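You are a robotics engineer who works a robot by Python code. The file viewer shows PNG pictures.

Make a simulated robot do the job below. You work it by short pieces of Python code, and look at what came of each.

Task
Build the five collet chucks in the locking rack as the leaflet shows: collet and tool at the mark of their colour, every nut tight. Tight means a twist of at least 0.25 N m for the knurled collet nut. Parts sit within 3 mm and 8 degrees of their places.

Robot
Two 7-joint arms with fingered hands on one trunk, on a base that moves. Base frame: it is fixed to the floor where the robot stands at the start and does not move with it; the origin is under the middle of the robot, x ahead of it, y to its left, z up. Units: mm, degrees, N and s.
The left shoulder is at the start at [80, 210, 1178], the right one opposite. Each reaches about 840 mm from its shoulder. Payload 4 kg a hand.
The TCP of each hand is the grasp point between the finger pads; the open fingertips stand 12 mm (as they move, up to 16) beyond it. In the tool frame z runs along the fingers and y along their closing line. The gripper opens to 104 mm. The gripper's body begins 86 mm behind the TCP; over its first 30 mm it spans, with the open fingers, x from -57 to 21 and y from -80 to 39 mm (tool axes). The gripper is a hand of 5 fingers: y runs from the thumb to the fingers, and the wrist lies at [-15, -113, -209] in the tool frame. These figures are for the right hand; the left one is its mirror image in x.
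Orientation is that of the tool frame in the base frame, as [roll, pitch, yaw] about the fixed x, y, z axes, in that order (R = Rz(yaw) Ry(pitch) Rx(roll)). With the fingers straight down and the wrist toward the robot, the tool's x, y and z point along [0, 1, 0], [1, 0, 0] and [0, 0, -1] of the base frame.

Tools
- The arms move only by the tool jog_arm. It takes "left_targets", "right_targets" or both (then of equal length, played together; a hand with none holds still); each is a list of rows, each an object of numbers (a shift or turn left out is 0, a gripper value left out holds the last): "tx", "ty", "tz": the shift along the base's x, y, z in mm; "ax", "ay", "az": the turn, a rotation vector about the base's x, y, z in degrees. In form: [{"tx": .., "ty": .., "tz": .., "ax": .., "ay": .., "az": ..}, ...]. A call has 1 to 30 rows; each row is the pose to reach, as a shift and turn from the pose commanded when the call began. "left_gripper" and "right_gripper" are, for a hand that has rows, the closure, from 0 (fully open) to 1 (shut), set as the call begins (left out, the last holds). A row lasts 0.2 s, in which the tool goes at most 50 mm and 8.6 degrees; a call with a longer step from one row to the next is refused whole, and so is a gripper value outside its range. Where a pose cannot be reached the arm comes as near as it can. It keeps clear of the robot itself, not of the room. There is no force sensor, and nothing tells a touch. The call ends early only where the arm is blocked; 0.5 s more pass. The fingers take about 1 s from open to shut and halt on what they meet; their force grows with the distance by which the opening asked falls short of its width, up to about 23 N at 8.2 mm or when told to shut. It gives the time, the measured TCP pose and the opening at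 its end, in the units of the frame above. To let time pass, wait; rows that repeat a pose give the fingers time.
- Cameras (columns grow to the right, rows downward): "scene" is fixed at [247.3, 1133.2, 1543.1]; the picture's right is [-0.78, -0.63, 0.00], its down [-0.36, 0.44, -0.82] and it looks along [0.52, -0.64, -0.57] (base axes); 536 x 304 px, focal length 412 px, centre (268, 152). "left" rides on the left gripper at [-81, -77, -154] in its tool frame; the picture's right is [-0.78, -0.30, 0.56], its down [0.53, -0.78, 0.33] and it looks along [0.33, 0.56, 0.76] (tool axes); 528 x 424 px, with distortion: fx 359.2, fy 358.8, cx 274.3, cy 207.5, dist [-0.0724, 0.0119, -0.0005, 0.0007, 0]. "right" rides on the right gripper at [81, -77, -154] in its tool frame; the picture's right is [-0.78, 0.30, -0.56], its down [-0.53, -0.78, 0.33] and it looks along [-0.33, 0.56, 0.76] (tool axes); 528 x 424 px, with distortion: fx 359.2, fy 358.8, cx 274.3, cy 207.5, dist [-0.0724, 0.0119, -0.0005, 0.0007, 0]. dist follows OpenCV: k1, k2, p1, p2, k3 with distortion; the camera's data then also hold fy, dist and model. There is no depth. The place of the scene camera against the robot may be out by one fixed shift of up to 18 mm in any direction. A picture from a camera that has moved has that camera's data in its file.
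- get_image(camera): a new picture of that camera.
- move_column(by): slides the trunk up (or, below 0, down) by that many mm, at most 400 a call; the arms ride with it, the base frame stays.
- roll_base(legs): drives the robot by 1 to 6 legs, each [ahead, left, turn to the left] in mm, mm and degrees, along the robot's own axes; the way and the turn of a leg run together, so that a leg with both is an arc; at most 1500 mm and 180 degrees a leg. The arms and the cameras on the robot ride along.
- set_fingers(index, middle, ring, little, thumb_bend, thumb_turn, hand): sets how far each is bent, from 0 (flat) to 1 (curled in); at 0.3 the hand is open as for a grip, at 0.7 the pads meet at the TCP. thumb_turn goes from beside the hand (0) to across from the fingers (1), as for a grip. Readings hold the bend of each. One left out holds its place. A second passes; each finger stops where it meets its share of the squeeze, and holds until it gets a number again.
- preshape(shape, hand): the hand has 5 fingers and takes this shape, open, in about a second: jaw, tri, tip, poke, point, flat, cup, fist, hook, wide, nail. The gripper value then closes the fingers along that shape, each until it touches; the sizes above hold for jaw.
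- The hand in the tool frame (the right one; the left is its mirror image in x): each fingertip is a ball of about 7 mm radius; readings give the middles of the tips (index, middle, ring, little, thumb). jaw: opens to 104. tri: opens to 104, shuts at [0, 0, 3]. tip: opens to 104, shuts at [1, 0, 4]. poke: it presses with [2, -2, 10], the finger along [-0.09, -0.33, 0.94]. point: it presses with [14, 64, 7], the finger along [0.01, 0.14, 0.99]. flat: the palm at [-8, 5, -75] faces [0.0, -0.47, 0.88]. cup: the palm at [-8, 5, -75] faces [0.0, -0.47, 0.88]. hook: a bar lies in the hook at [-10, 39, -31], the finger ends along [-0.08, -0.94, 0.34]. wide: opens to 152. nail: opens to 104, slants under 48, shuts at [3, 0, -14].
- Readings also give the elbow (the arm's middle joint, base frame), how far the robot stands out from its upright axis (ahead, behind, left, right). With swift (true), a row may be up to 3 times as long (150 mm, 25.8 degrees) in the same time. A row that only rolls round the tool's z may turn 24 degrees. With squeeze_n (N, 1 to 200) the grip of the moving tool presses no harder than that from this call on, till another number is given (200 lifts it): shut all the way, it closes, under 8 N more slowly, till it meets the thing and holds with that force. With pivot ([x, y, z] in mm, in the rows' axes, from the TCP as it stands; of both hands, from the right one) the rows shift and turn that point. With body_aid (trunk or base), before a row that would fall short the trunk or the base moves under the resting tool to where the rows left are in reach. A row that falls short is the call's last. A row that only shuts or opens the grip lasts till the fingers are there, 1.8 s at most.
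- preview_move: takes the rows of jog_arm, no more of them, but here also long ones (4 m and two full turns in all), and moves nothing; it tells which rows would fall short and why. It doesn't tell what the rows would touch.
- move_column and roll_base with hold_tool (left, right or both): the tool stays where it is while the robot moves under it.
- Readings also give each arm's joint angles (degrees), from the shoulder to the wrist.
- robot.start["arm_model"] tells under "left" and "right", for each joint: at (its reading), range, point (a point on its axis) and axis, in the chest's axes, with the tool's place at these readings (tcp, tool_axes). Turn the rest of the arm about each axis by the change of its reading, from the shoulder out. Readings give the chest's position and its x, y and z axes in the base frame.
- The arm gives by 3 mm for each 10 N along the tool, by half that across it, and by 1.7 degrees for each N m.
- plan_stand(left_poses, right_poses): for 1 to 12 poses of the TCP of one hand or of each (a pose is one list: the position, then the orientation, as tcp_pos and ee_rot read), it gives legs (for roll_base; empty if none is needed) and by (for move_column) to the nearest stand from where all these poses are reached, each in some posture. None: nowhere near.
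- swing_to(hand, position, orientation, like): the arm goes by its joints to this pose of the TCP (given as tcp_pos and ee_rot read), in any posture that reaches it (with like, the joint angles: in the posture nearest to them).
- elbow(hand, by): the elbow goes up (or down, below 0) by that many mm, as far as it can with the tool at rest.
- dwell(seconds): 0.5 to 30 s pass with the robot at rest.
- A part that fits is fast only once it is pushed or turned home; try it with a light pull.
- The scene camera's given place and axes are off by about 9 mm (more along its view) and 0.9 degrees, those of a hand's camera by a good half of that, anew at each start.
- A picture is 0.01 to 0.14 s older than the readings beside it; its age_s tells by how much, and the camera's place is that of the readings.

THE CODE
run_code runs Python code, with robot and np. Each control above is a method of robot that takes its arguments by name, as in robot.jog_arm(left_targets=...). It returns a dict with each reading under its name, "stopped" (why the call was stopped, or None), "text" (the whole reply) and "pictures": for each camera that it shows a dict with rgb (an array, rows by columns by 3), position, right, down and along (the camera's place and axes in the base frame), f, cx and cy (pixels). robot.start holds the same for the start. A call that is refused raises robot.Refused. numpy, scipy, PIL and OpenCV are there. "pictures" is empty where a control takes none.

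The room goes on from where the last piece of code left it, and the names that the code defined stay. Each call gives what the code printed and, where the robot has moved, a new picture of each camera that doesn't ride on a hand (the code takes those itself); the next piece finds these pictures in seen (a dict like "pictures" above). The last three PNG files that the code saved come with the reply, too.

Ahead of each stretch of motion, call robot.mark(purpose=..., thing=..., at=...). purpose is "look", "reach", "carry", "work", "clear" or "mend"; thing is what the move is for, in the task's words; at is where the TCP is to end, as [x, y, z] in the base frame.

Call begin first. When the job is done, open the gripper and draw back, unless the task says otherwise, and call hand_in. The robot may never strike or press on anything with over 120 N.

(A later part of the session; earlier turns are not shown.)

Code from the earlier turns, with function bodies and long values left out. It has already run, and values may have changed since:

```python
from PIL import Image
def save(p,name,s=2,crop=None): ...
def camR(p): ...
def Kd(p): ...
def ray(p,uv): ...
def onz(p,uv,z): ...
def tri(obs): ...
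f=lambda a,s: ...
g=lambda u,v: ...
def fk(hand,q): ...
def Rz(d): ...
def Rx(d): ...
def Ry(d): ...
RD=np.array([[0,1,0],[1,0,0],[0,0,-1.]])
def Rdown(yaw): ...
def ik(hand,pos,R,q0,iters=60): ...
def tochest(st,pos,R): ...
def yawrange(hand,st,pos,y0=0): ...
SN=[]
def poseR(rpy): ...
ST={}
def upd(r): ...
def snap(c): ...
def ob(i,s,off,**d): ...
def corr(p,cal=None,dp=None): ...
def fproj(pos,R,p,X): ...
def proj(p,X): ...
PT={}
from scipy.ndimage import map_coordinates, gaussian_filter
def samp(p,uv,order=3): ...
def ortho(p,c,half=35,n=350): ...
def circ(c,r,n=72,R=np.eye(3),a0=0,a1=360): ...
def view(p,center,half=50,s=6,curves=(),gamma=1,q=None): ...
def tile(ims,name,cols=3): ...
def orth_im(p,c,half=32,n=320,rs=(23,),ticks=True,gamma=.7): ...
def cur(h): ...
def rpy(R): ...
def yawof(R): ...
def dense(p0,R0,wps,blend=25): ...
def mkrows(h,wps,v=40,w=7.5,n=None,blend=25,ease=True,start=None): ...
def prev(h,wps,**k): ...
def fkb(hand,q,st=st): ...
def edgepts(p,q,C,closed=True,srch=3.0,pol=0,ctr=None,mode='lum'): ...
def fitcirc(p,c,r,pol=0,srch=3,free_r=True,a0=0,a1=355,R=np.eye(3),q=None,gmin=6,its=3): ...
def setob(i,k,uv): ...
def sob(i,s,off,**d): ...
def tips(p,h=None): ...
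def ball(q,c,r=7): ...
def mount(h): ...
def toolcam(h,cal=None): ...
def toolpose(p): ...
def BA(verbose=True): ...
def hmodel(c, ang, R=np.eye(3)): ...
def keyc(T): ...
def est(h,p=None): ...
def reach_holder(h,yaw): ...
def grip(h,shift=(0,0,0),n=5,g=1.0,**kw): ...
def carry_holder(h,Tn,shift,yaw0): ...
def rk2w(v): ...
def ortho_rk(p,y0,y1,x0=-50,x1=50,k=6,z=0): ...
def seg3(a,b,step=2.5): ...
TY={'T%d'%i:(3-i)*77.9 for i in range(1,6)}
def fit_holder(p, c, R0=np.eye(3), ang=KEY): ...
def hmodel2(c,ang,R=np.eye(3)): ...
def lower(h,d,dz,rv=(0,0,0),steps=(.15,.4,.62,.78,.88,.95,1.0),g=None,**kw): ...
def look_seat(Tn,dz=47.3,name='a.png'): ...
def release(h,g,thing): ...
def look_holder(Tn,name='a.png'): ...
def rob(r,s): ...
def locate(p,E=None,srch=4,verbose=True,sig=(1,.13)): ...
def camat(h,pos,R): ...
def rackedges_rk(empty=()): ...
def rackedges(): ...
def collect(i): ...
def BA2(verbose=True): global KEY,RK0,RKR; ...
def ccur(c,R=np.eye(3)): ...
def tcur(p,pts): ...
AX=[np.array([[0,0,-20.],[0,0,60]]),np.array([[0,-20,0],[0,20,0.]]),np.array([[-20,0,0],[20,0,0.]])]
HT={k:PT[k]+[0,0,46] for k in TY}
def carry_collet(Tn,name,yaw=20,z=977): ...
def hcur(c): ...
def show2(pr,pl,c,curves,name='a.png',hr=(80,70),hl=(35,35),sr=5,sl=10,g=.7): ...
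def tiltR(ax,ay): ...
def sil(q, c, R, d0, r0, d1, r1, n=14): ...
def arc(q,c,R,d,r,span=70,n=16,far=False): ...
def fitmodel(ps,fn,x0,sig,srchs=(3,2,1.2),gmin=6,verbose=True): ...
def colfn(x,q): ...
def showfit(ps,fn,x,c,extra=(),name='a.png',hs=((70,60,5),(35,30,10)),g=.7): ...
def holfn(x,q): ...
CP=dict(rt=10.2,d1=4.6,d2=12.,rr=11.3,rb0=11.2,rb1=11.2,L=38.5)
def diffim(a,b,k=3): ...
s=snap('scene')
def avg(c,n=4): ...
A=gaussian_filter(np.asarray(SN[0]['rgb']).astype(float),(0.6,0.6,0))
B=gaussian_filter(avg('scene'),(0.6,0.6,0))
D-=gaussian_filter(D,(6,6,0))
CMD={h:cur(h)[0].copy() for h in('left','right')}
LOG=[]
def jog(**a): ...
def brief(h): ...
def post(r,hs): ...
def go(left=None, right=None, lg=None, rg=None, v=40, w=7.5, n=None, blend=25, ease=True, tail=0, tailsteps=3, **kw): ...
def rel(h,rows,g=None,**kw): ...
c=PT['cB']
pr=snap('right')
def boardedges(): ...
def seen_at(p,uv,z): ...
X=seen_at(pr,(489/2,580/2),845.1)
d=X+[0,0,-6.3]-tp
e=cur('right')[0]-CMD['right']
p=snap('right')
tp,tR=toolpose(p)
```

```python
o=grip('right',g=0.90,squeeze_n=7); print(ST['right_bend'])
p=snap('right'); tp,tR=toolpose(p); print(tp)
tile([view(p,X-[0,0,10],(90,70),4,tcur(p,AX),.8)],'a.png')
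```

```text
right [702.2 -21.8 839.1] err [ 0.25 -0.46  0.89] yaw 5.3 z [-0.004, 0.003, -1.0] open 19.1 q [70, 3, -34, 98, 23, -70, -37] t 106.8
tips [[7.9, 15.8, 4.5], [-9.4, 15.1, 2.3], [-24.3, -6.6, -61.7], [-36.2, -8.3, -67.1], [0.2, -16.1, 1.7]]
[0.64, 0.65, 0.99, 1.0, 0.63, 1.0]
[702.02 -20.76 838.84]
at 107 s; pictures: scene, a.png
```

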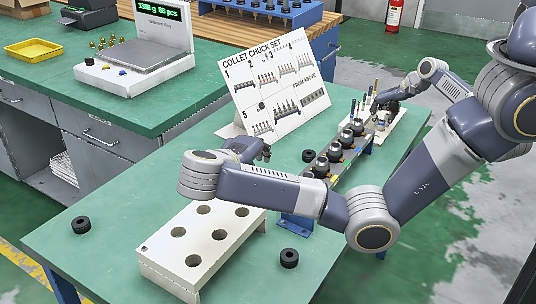

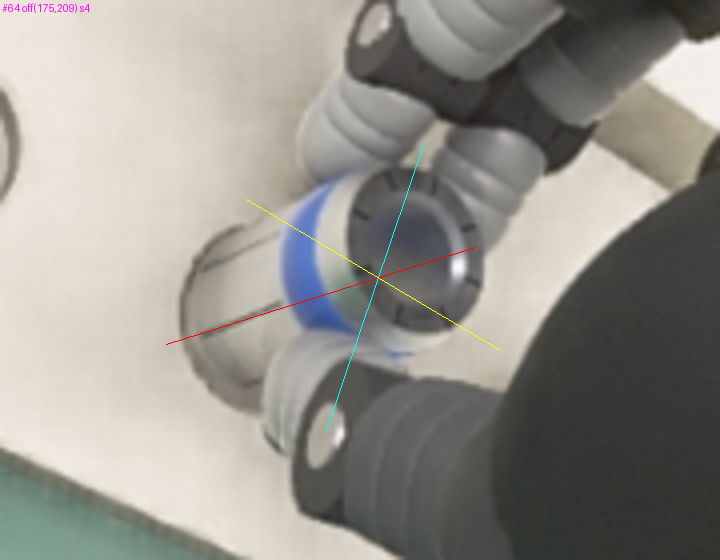

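```python
p=snap('right'); tp,tR=toolpose(p); print(tp)
tile([view(p,X-[0,0,10],(90,70),4,tcur(p,AX),.8)],'a.png')
r=robot.preview_move(right_targets=[dict(tz=5)]); print(r.keys()); print(r['text'])
```

```text
[702.02 -20.76 838.84]
dict_keys(['stopped', 'text', 'every row is in reach', 'right fingertips at the last pose, as now bent (base frame)', 'pictures'])
every row is in reach
right fingertips at the last pose, as now bent (base frame): [[717.0, -12.0, 841.0], [718.0, -29.0, 842.0], [698.0, -47.0, 906.0], [698.0, -58.0, 912.0], [686.0, -23.0, 843.0]]
at 107 s; pictures: scene, a.png
```

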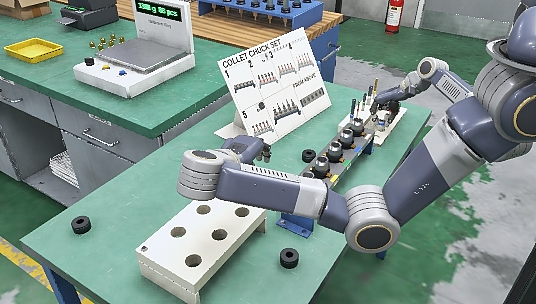

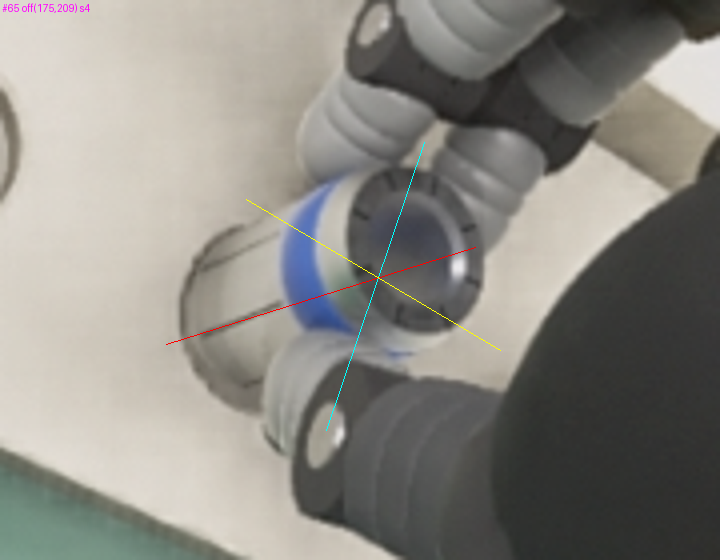

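```python
def carry_collet(Tn,name,yaw=20,z=975,dx=(0,0)):
    p0=CMD['right']; t=HT[Tn]+Rdown(yaw)@np.array([dx[0],-.6+dx[1],0])
    robot.mark(purpose='carry',thing=name,at=[t[0],t[1],948])
    y1=min(p0[1]+110,85)
    wps=[(p0+[0,0,30],None),([p0[0]-5,y1,985],(yaw+yawof(cur('right')[1]))/2),([t[0],t[1],z+14],yaw)]
    go(right=wps,v=36,blend=22,tail=14); print(ST['right_fingertips'],'want',t)
    return look2()
def look2():
    pr=snap('right'); pl=snap('left'); locate(pr); locate(pl); tp=toolpose(pr)[0]; print('located',tp,'err',tp-CMD['right'])
    return pr,pl
def colfit(pr,pl,Tn,x0=None,show=True):
    tp,tR=toolpose(pr); c0=tp+tR@np.array([0,.7,-6.5])
    x=fitmodel([pr,pl],colfn,np.r_[c0,0,0] if x0 is None else x0,[2,2,2,4,4],(4,2.5,1.5,1.2))
    R=tiltR(*x[3:5]); b=x[:3]-R[:,2]*CP['L']; print('bottom rel holder',b-HT[Tn],'tilt',x[3:5],'top in tool',tR.T@(x[:3]-tp))
    if show: showfit([pr,pl],colfn,x,(x[:3]+HT[Tn])/2-[0,0,5],extra=[circ(HT[Tn],13.3)],hs=((80,60,5),(30,30,10)))
    return x,b
HT={k:PT[k]+[0,0,45.3] for k in TY}
pr,pl=carry_collet('T4','blue collet',dx=(0,1.5))
x,b=colfit(pr,pl,'T4')
```

```text
right [698.7 241.  977.6] err [1.78 0.54 2.6 ] yaw 19.9 z [-0.001, -0.002, -1.0] open 18.6 q [33, 19, -54, 117, 9, -91, 14] t 110.1
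[[9.2, 15.0, 2.8], [-9.2, 14.3, 2.4], [-25.2, -6.0, -65.9], [-37.3, -6.0, -70.5], [-1.0, -16.2, 1.4]] want [696.92 240.46 930.28]
locate 66 [-0.26 -0.06  0.02  0.14 -0.01 -0.  ] inl 121 of 145
locate 67 [ 0.27 -0.24 -0.71 -0.02 -0.05  0.04] inl 191 of 301
located [697.74 241.74 976.97] err [0.82 1.29 1.96]
fit [700.63 241.78 983.09   1.     1.37] inl [(46, 106), (29, 106)]
bottom rel holder [ 3.63  2.3  14.33] tilt [1.   1.37] top in tool [-0.96  2.73 -6.12]
at 110 s; pictures: scene, a.png
```

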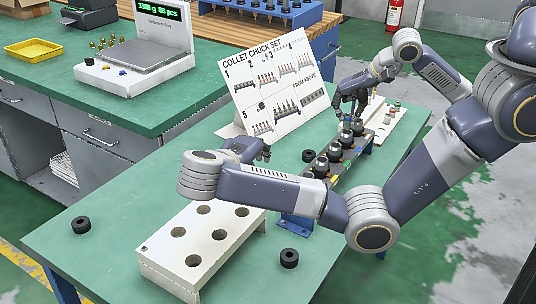

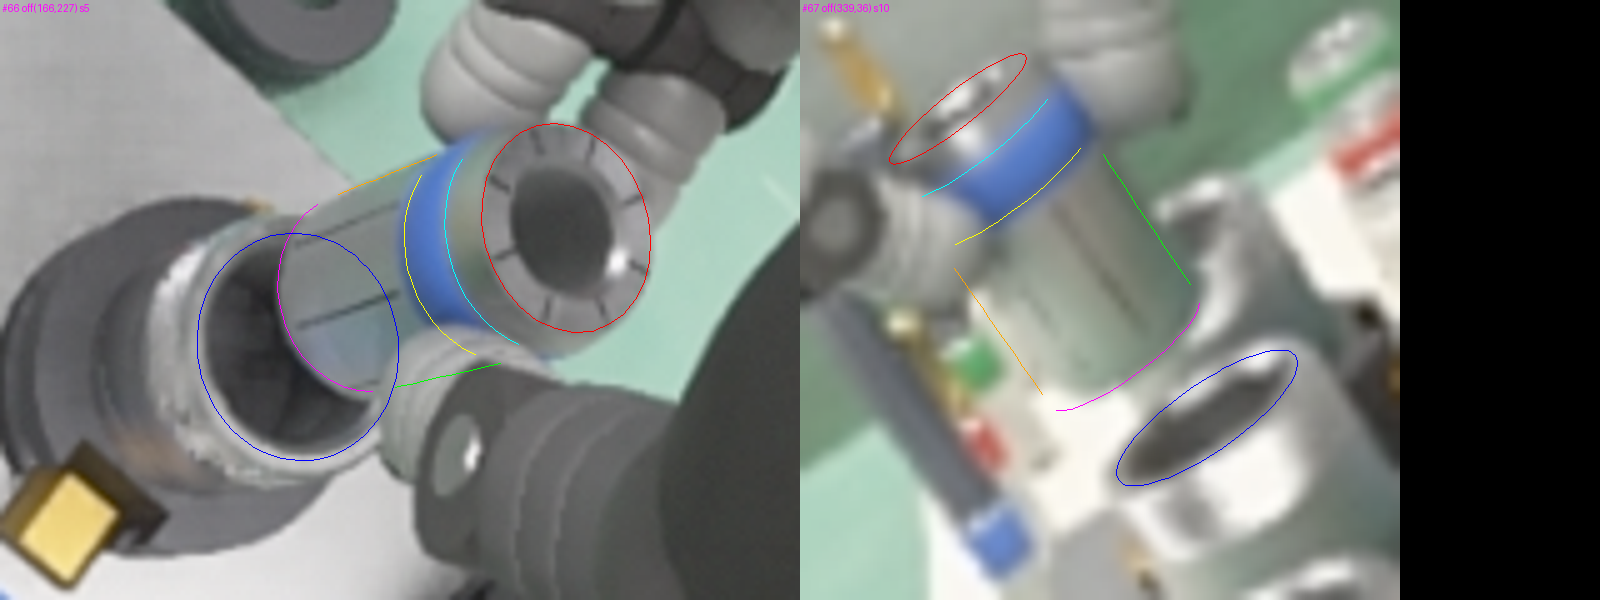

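```python
lower('right',(-2,-1.8),-10,(-.7,-1,0),steps=(.3,.7,1))
pr,pl=look2(); x,b=colfit(pr,pl,'T4')
```

```text
right [695.1 240.2 966.6] err [0.18 1.54 1.6 ] yaw 19.9 z [0.015, -0.015, -1.0] open 17.9 q [35, 16, -56, 117, 6, -89, 12] t 111.1
locate 68 [0.12 0.42 0.04 0.08 0.02 0.04] inl 106 of 155
locate 69 [ 0.25 -0.23 -0.69 -0.01 -0.06  0.04] inl 189 of 302
located [695.57 240.17 966.33] err [0.65 1.51 1.33]
fit [698.   240.33 973.16  -0.11   1.16] inl [(48, 106), (33, 106)]
bottom rel holder [1.14 0.1  4.39] tilt [-0.11  1.16] top in tool [-0.79  2.41 -6.79]
at 111 s; pictures: scene, a.png
```

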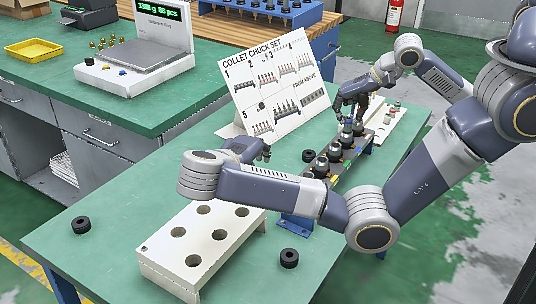

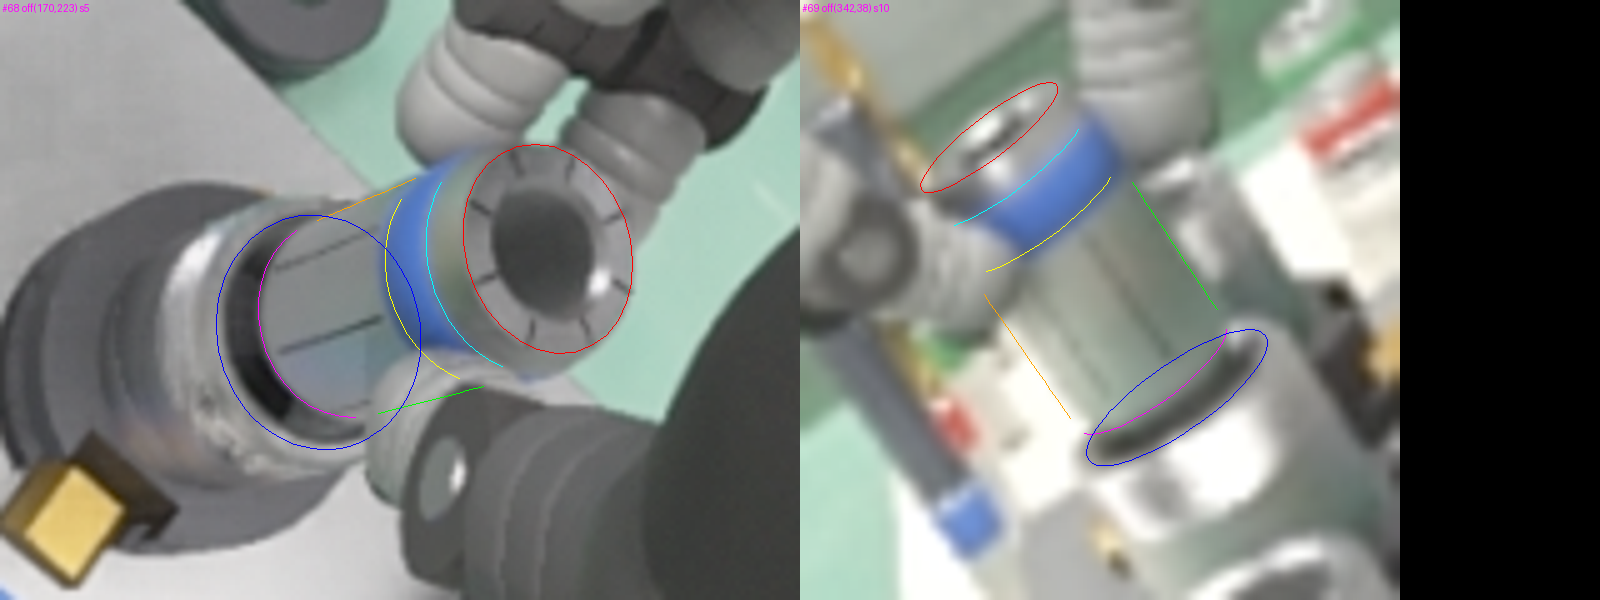

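```python
rel('right',[(0,0,-3),(0,0,-6),(0,0,-9),(0,0,-12)])
pr,pl=look2(); print(ST['right_fingertips'])
tp,tR=toolpose(pr); c=tp+tR@np.array([-.8,2.4,-6.8])
show2(pr,pl,HT['T4']+[0,0,12],[circ(HT['T4'],13.3),circ(c,10.2)],hr=(80,60),hl=(30,30))
```

```text
right [694.6 238.5 954.7] err [-0.32 -0.16  1.7 ] yaw 19.8 z [0.015, -0.015, -1.0] open 17.9 q [36, 13, -56, 116, 4, -86, 10] t 112.4
locate 70 [-0.74  0.27 -0.9  -0.06  0.13  0.04] inl 137 of 155
locate 71 [ 0.26 -0.44 -0.85  0.   -0.07  0.04] inl 186 of 301
located [694.75 239.86 953.93] err [-0.17  1.2   0.92]
[[9.2, 15.0, 2.8], [-7.1, 15.2, 2.7], [-25.2, -6.0, -65.9], [-37.3, -6.0, -70.5], [0.5, -15.8, 2.4]]
at 112 s; pictures: scene, a.png
```

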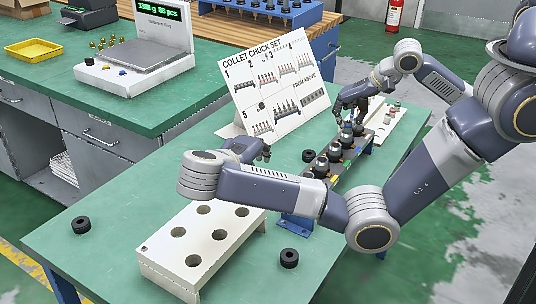

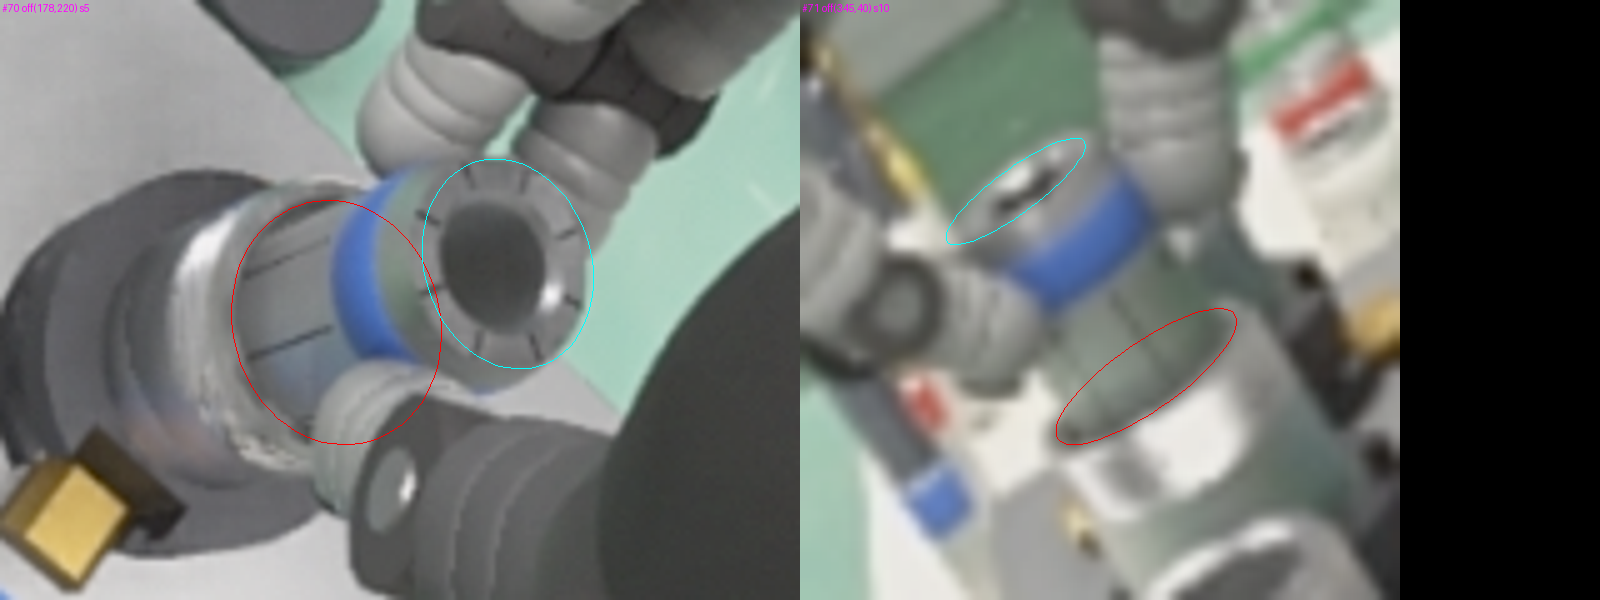

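```python
rel('right',[(0.3,.7,-4),(0.3,.7,-8),(0.3,.7,-12)]); print(ST['right_fingertips'])
assert ST['right_opening']>15
release('right',.6,'blue collet')
pr,pl=look2()
c=HT['T4']+[0,0,12]
show2(pr,pl,HT['T4']+[0,0,5],[circ(HT['T4'],13.3),circ(c,10.2)],hr=(80,60),hl=(30,30))
```

```text
right [696.4 239.3 942. ] err [ 1.18 -0.06  1.  ] yaw 19.8 z [0.015, -0.015, -1.0] open 17.9 q [37, 11, -56, 115, 3, -84, 9] t 113.6
[[9.2, 15.0, 2.8], [-7.1, 15.2, 2.7], [-25.2, -6.0, -65.9], [-37.3, -6.0, -70.5], [0.5, -15.8, 2.4]]
right [696.6 239.4 942.1] err [1.38 0.04 1.1 ] yaw 19.8 z [0.015, -0.015, -1.0] open 40.2 q [37, 11, -56, 115, 3, -84, 9] t 115.3
locate 72 [-0.03  0.26  0.67 -0.08  0.04  0.03] inl 131 of 145
locate 73 [ 0.2  -0.47 -0.81  0.01 -0.07  0.05] inl 184 of 294
located [696.48 240.31 941.91] err [1.26 0.96 0.91]
at 115 s; pictures: scene, a.png
```

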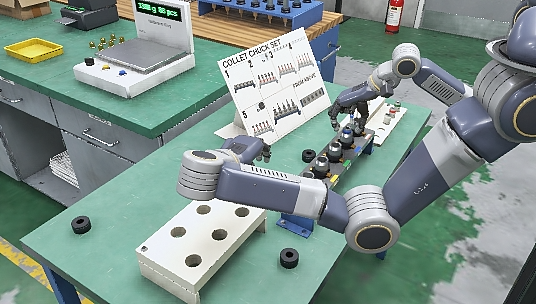

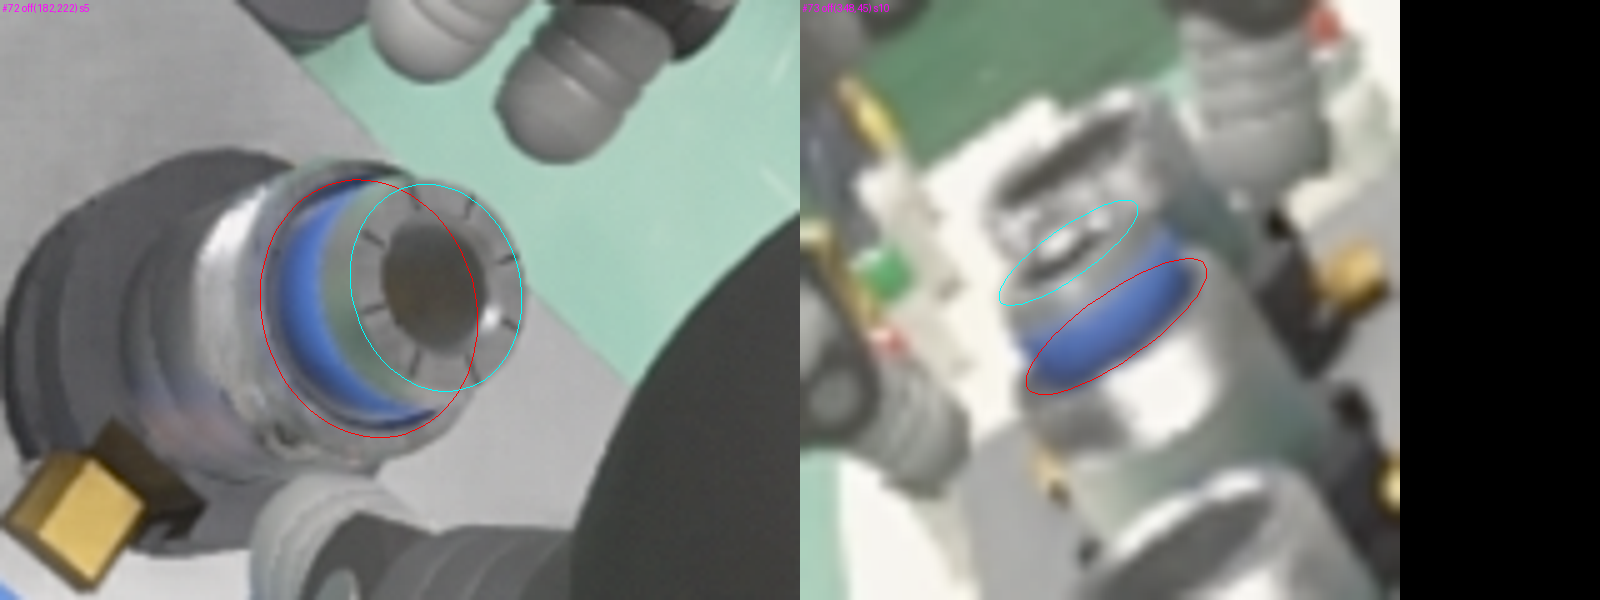

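```python
def reach_collet(k,name,yaw=5,zup=975):
    c=PT[k]; p0=CMD['right']; t=c+Rdown(yaw)@np.array([0,-.7,0])+[0,0,-7]
    robot.mark(purpose='reach',thing=name,at=t.tolist())
    go(right=[([p0[0],p0[1],zup],None),([t[0]-5,min(t[1]+110,75),zup],yaw),([t[0],t[1],880],yaw),([t[0],t[1],t[2]+18],yaw)],rg=.55,v=42,blend=25,tail=18)
    return see_collet(k)
def see_collet(k):
    p=snap('right'); tp,tR=toolpose(p)
    zt=.5*(tp[2]+cur('right')[0][2]); c=np.r_[PT[k][:2],PT[k][2]+tp[2]-zt]
    r=fitcirc(p,c,10.2,srch=4,free_r=False); off=tR.T@(r['c']-tp); print('collet in tool',off,r['inl'])
    tile([view(p,c-[0,0,10],(80,60),4,[circ(r['c'],10.2)]+tcur(p,AX),.8)],'a.png')
    return tR@np.array([off[0],off[1]-.7,0])
d=reach_collet('cW','white collet'); print(d)
```

```text
right [708.1 -71.5 840. ] err [0.61 0.76 1.83] yaw 5.2 z [0.001, 0.004, -1.0] open 45.6 q [73, 10, -32, 92, 29, -71, -41] t 118.5
collet in tool [-1.37  0.07 -5.52] 1.0
[-0.5  -1.42 -0.  ]
at 118 s; pictures: scene, a.png
```

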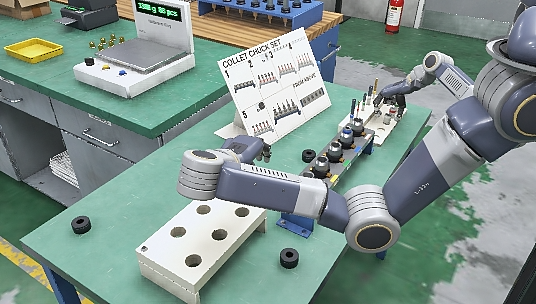

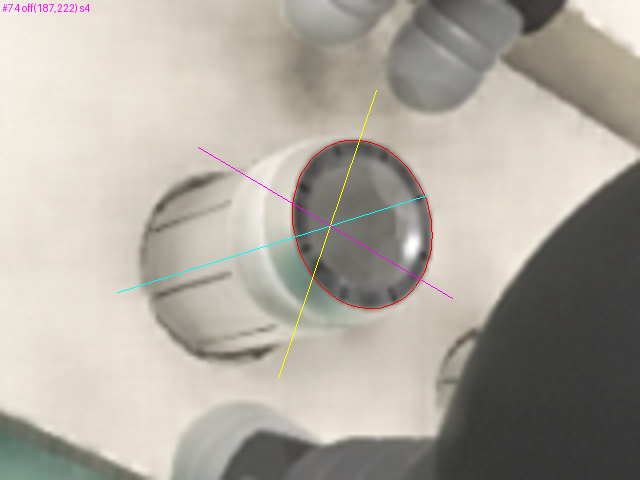

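```python
INH=np.array([-.6,1.8])
def take_collet(d,name):
    robot.mark(purpose='reach',thing=name,at=(cur('right')[0]+d).tolist())
    if np.linalg.norm(d)>1: 
        rel('right',[d],g=.72)
    rel('right',[(0,0,0)],g=.9,squeeze_n=7); print(ST['right_fingertips'])
    assert 15<ST['right_opening']<21.5
def carry_collet(Tn,name,yaw=20,z=967):
    p0=CMD['right']; t=HT[Tn]-Rdown(yaw)@np.array([INH[0],INH[1],0])+[-.3,-.9,0]
    robot.mark(purpose='carry',thing=name,at=[t[0],t[1],942])
    y1=min(p0[1]+150,85)
    wps=[(p0+[0,0,35],None),([p0[0]-5,y1,990],(yaw+yawof(cur('right')[1]))/2),([t[0],t[1],990],yaw)]
    go(right=wps,v=36,blend=22,tail=990-z,tailsteps=4); print(ST['right_fingertips'],'want',t)
    return look2()
take_collet(np.array([-1.4,-1.1,-1]),'white collet')
pr,pl=carry_collet('T5','white collet',yaw=15)
x,b=colfit(pr,pl,'T5')
```

```text
right [705.3 -71.6 839.2] err [-0.79  1.76  2.03] yaw 5.2 z [0.001, 0.004, -1.0] open 33.4 q [73, 9, -32, 91, 29, -71, -42] t 119.1
right [705.5 -72.1 839.2] err [-0.59  1.26  2.03] yaw 5.2 z [0.001, 0.004, -1.0] open 19.3 q [73, 9, -32, 91, 29, -71, -42] t 120.2
[[8.7, 15.1, 3.2], [-8.9, 14.7, 3.6], [-25.3, -7.3, -58.9], [-36.1, -7.9, -64.4], [0.6, -15.6, 2.6]]
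right [703.2 161.9 968.4] err [0.21 0.03 1.4 ] yaw 14.8 z [0.002, -0.001, -1.0] open 14.7 q [47, 13, -50, 119, 12, -90, 1] t 123.5
[[8.9, 13.8, 3.7], [-8.7, 13.1, 3.9], [-25.4, -5.1, -65.0], [-36.2, -4.9, -69.7], [-0.2, -15.9, 2.4]] want [702.99 161.86 930.28]
locate 75 [ 0.06 -0.21 -0.12  0.11 -0.01 -0.09] inl 102 of 130
locate 76 [ 0.14 -0.39 -0.76  0.01 -0.09  0.02] inl 190 of 295
located [704.01 161.97 968.06] err [1.02 0.1  1.06]
fit [705.55 162.1  973.79  -1.24  -1.1 ] inl [(56, 106), (41, 106)]
bottom rel holder [ 1.11 -1.38  5.02] tilt [-1.24 -1.1 ] top in tool [-0.25  1.53 -5.73]
at 123 s; pictures: scene, a.png
```

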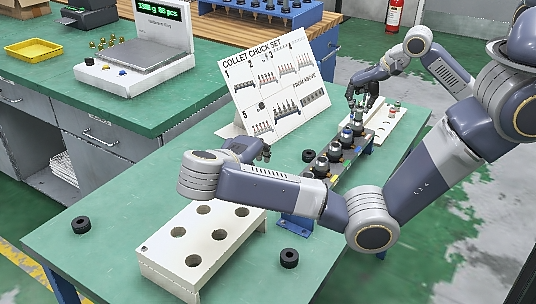

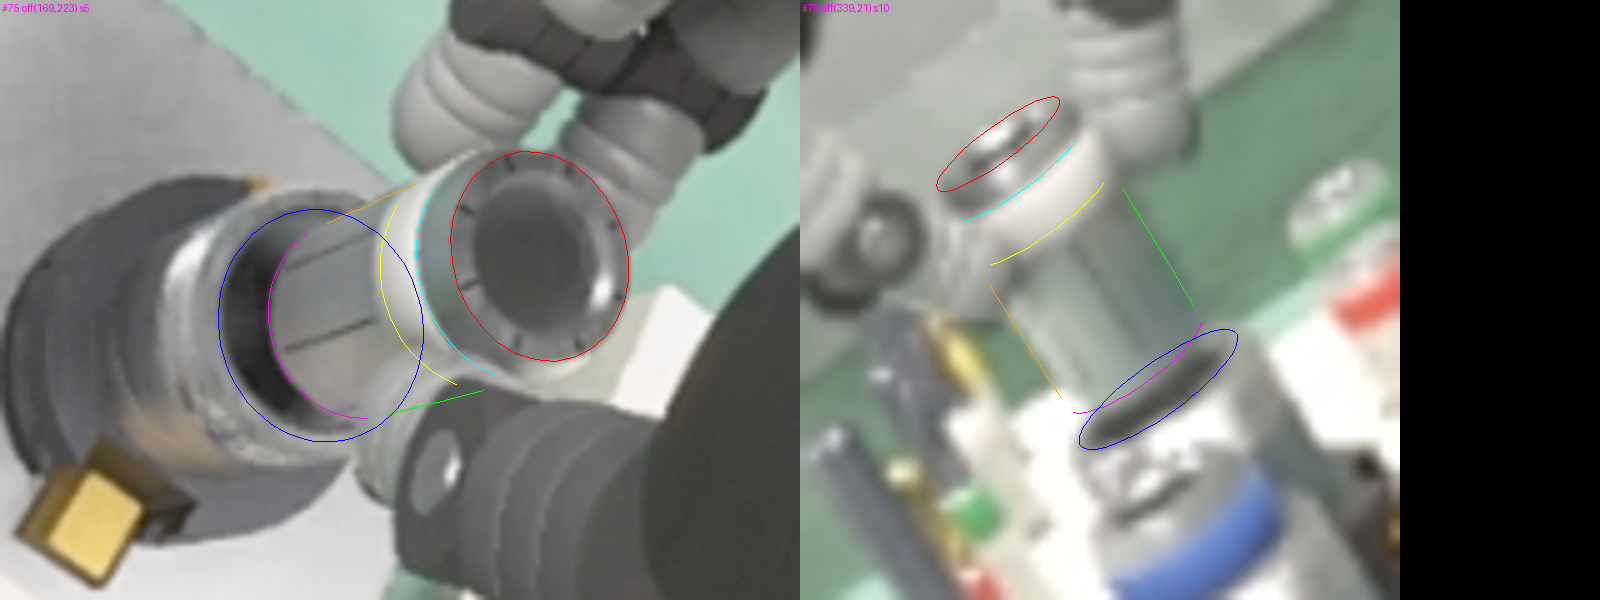

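```python
def enter(d,rv,dz):
    rel('right',[(d[0],d[1],-1.5,*rv),(d[0],d[1],-4,*rv),(d[0],d[1],(dz-4)/2,*rv),(d[0],d[1],dz,*rv)]); print(ST['right_fingertips'])
def check_in(Tn,top):
    pr,pl=look2(); tp,tR=toolpose(pr); c=tp+tR@np.array(top)
    r=fitcirc(pr,c,10.2,srch=4,free_r=False); print('top moved in hand',r['c']-c,r['inl'],'top rel holder',r['c']-HT[Tn])
    show2(pr,pl,HT[Tn]+[0,0,10],[circ(HT[Tn],13.3),circ(c,10.2)],hr=(70,50),hl=(25,25),sr=4,sl=8)
    return r['c']-c
enter((-.5,1.1),(1,1,0),-13)
m=check_in('T5',(-.25,1.5,-5.7))
```

```text
right [703.3 163.2 955.7] err [0.81 0.23 1.7 ] yaw 14.8 z [-0.016, 0.019, -1.0] open 16.3 q [47, 11, -49, 118, 12, -88, 0] t 124.6
[[8.9, 13.8, 3.7], [-8.7, 13.1, 3.9], [-25.4, -5.1, -65.0], [-36.2, -4.9, -69.7], [-0.2, -16.0, 2.4]]
locate 77 [ 0.01 -0.32 -0.83  0.01  0.03  0.05] inl 94 of 134
locate 78 [ 0.18 -0.44 -0.91  0.01 -0.08  0.04] inl 194 of 297
located [703.85 163.82 955.72] err [1.36 0.85 1.72]
top moved in hand [0.57 0.4  0.  ] 0.69 top rel holder [ 0.84  1.61 31.12]
at 125 s; pictures: scene, a.png
```

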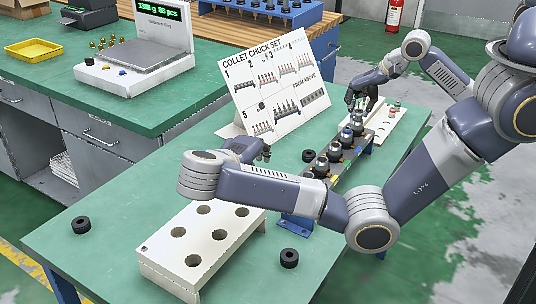

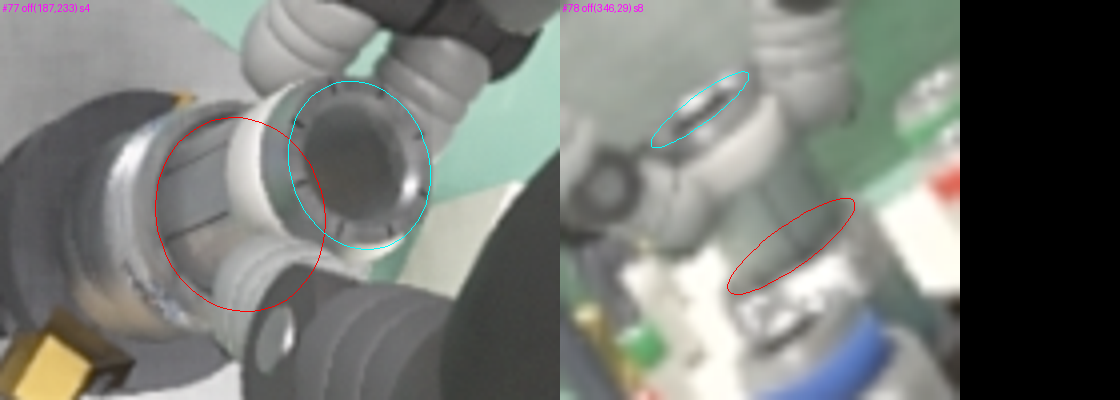

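```python
CT={}
def finish_collet(Tn,name,d=(0,0),dz=-13):
    rel('right',[(d[0],d[1],dz/3),(d[0],d[1],2*dz/3),(d[0],d[1],dz)]); assert ST['right_opening']>13
    release('right',.6,name)
    pr,pl=look2(); c=HT[Tn]+[0,0,12]
    r=fitcirc(pr,c,10.2,srch=3,free_r=False); CT[Tn]=r['c']; print('seated top rel',r['c']-HT[Tn],r['inl'])
    show2(pr,pl,HT[Tn]+[0,0,5],[circ(HT[Tn],13.3),circ(c,10.2)],name='b.png',hr=(70,50),hl=(25,25),sr=4,sl=8)
    assert np.linalg.norm(r['c']-c)<2.5
finish_collet('T5','white collet',(0,-.5),-13.5)
d=reach_collet('cR','red collet'); print(d)
```

```text
right [702.9 163.8 944. ] err [0.41 1.33 3.5 ] yaw 14.7 z [-0.014, 0.018, -1.0] open 16.6 q [48, 8, -49, 117, 10, -85, -3] t 125.6
right [703.1 163.8 942.1] err [0.61 1.33 1.6 ] yaw 14.8 z [-0.015, 0.018, -1.0] open 41.3 q [48, 8, -49, 116, 10, -85, -3] t 127.2
locate 79 [ 0.65  0.02 -1.44 -0.06  0.02  0.08] inl 114 of 131
locate 80 [ 0.13 -0.42 -0.76  0.01 -0.09  0.04] inl 189 of 300
located [703.05 164.14 941.79] err [0.56 1.67 1.28]
seated top rel [ 0.83  0.95 12.  ] 0.82
right [ 712.8 -123.9  839.9] err [0.34 0.3  1.67] yaw 5.0 z [-0.003, -0.004, -1.0] open 45.8 q [74, 17, -31, 83, 34, -71, -45] t 130.3
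collet in tool [-1.37  1.07 -5.57] 1.0
[ 0.49 -1.33  0.  ]
at 130 s; pictures: scene, b.png, a.png
```

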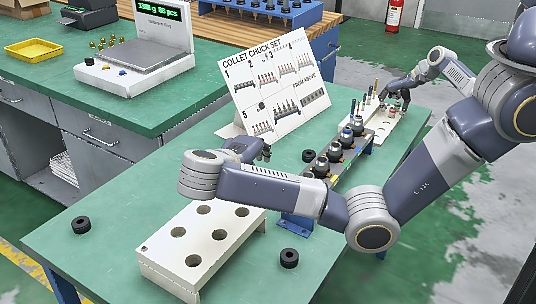

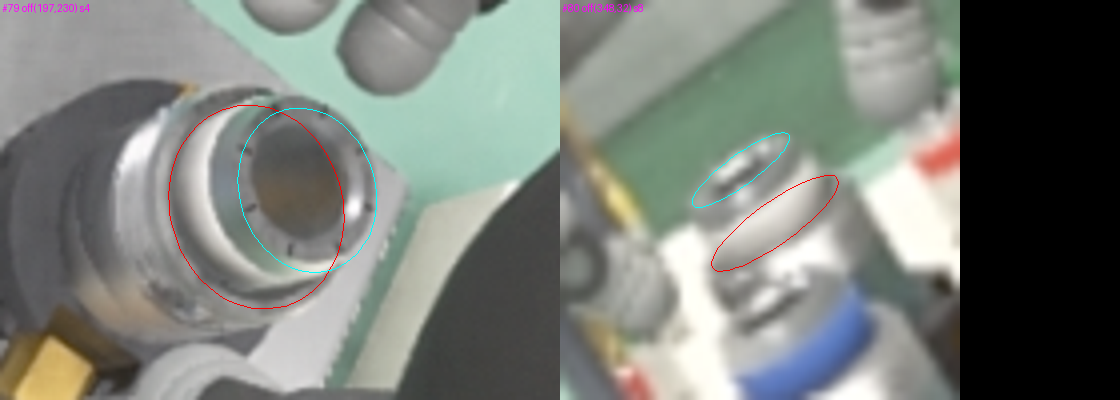

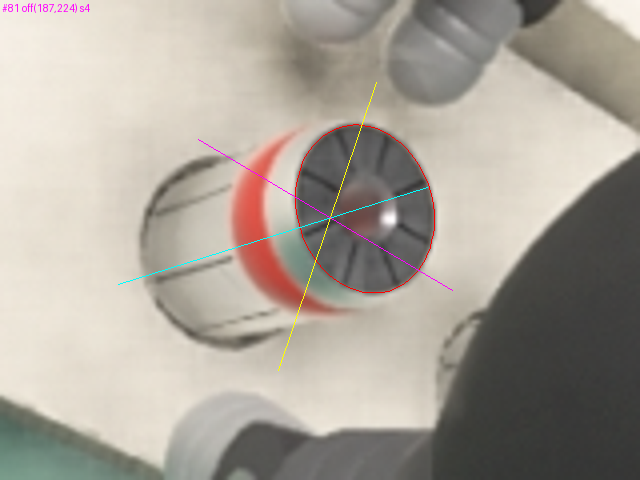

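```python
INH=np.array([-.4,1.6])
take_collet(np.array([0,0,0.]),'red collet')
pr,pl=carry_collet('T1','red collet',yaw=20,z=967.5)
x,b=colfit(pr,pl,'T1')
```

```text
right [ 712.8 -124.1  840.4] err [0.34 0.1  2.17] yaw 5.0 z [-0.003, -0.006, -1.0] open 18.4 q [74, 17, -31, 84, 34, -71, -45] t 131.6
[[9.4, 14.3, 2.9], [-9.1, 15.4, 2.6], [-25.2, -6.7, -60.0], [-36.0, -7.8, -65.6], [-0.5, -16.5, 3.6]]
right [667.2 470.4 969.6] err [ 0.39 -1.18  2.1 ] yaw 20.0 z [0.005, 0.007, -1.0] open 16.6 q [-13, 42, -55, 90, 4, -92, 54] t 137.6
[[8.1, 12.4, 3.3], [-9.0, 13.5, 2.8], [-26.0, -5.2, -64.6], [-37.6, -6.3, -70.6], [0.8, -16.8, 2.8]] want [666.81 471.58 930.28]
locate 82 [ 0.95 -0.4  -1.7   0.02  0.04 -0.03] inl 101 of 110
locate 83 [ 0.41 -0.34 -0.85 -0.02 -0.04  0.03] inl 199 of 286
located [668.43 471.1  967.58] err [ 1.62 -0.48  0.07]
fit [668.55 471.03 974.62  -1.21  -0.81] inl [(48, 106), (52, 106)]
bottom rel holder [ 0.34 -2.44  5.85] tilt [-1.21 -0.81] top in tool [-0.1   0.15 -7.04]
at 138 s; pictures: scene, a.png
```

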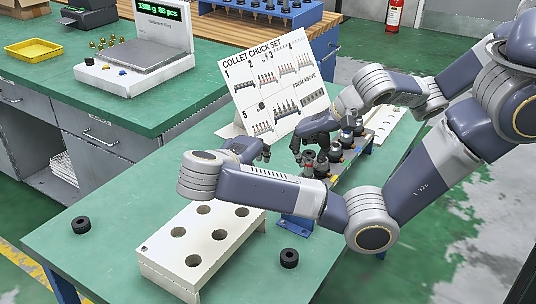

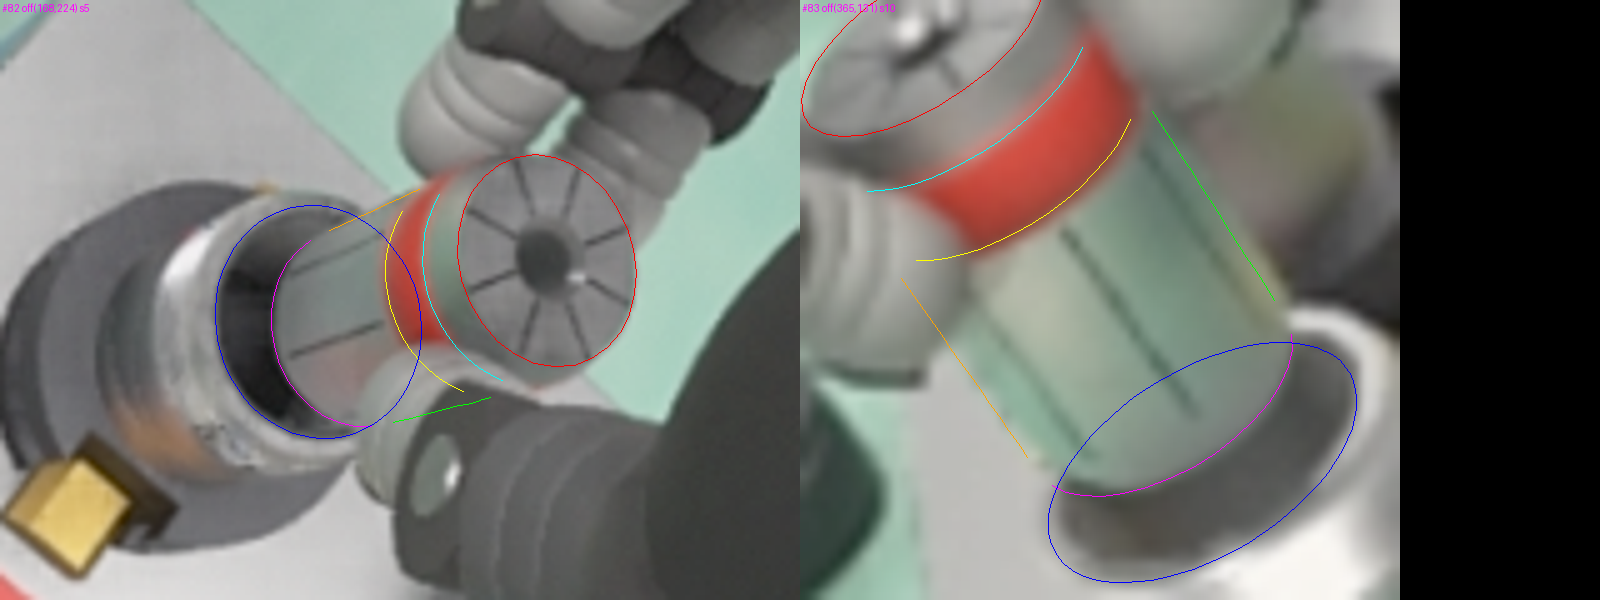

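```python
rel('right',[(-.2,1.4,-2,1,.8,0),(-.2,1.4,-3.5,1,.8,0)])
pr,pl=look2(); x,b=colfit(pr,pl,'T1',show=False)
if np.linalg.norm(b[:2]-[-.3,-.2])<1.2 and b[2]>0:
    d=-(b[:2]-[-.3,-.2])*.7
    rel('right',[(d[0],d[1],-3),(d[0],d[1],-7),(d[0],d[1],-b[2]-8)])
    m=check_in('T1',(-.1,.15,-7))
```

```text
right [666.  471.7 965.2] err [-0.61 -1.28  1.2 ] yaw 20.1 z [-0.013, 0.025, -1.0] open 17.2 q [-12, 42, -55, 90, 5, -91, 54] t 138.4
locate 84 [ 0.57 -1.32 -0.87 -0.11  0.01  0.05] inl 103 of 112
locate 85 [ 0.36 -0.34 -0.77 -0.02 -0.03  0.04] inl 203 of 289
located [667.74 472.46 964.44] err [ 1.13 -0.52  0.44]
fit [667.27 472.06 971.58  -0.95  -1.3 ] inl [(43, 106), (36, 106)]
bottom rel holder [-0.61 -1.23  2.82] tilt [-0.95 -1.3 ] top in tool [-0.02 -0.59 -7.14]
at 138 s; pictures: scene
```

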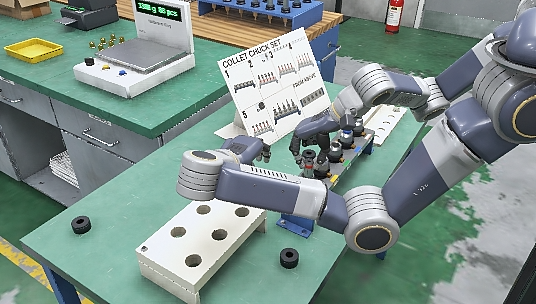

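```python
rel('right',[(.2,.7,-3),(.2,.7,-7),(.2,.7,-11)])
m=check_in('T1',(-.1,-.2,-7))
```

```text
right [668.  473.1 955.3] err [ 1.19 -0.58  2.3 ] yaw 20.1 z [-0.013, 0.025, -1.0] open 17.2 q [-12, 41, -55, 89, 4, -89, 55] t 139.4
locate 86 [ 0.46 -0.46 -0.33 -0.06 -0.01  0.04] inl 101 of 104
locate 87 [ 0.37 -0.42 -0.79 -0.01 -0.03  0.04] inl 177 of 256
located [668.18 474.18 953.15] err [1.37 0.5  0.15]
top moved in hand [-0.23 -0.19  0.  ] 0.65 top rel holder [-0.88  1.01 29.87]
at 139 s; pictures: scene, a.png
```

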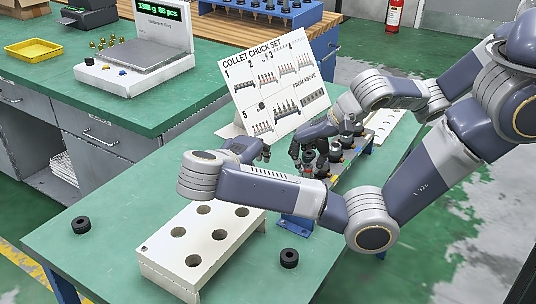

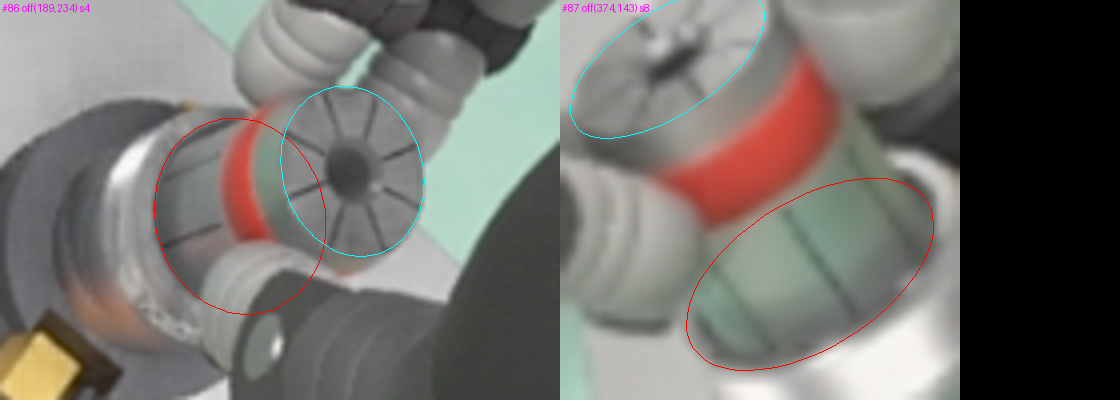

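```python
finish_collet('T1','red collet',(.3,-.5),-11.5)
d=reach_collet('cG','green collet'); print(d); save(SN[-1],'right.png')
```

```text
right [667.2 472.6 942.8] err [ 0.09 -0.58  1.3 ] yaw 20.1 z [-0.013, 0.025, -1.0] open 17.2 q [-12, 39, -56, 88, 3, -87, 55] t 140.2
right [667.4 473.  942.7] err [ 0.29 -0.18  1.2 ] yaw 20.1 z [-0.013, 0.025, -1.0] open 41.4 q [-12, 39, -56, 88, 3, -87, 55] t 141.7
locate 88 [ 0.25 -0.34 -1.35 -0.01  0.05 -0.01] inl 100 of 107
locate 89 [ 0.29  0.57 -0.48  0.06  0.02  0.06] inl 107 of 156
located [667.98 474.2  942.15] err [0.87 1.02 0.65]
seated top rel [-0.79 -0.22 12.  ] 0.72
right [ 718.  -173.7  841. ] err [-0.4   1.78  2.82] yaw 5.2 z [-0.002, -0.002, -1.0] open 46.2 q [76, 25, -31, 74, 40, -70, -49] t 147.3
collet in tool [-2.72  2.19 -4.44] 0.97
[ 1.73 -2.58 -0.  ]
at 147 s; pictures: scene, b.png, a.png, right.png
```

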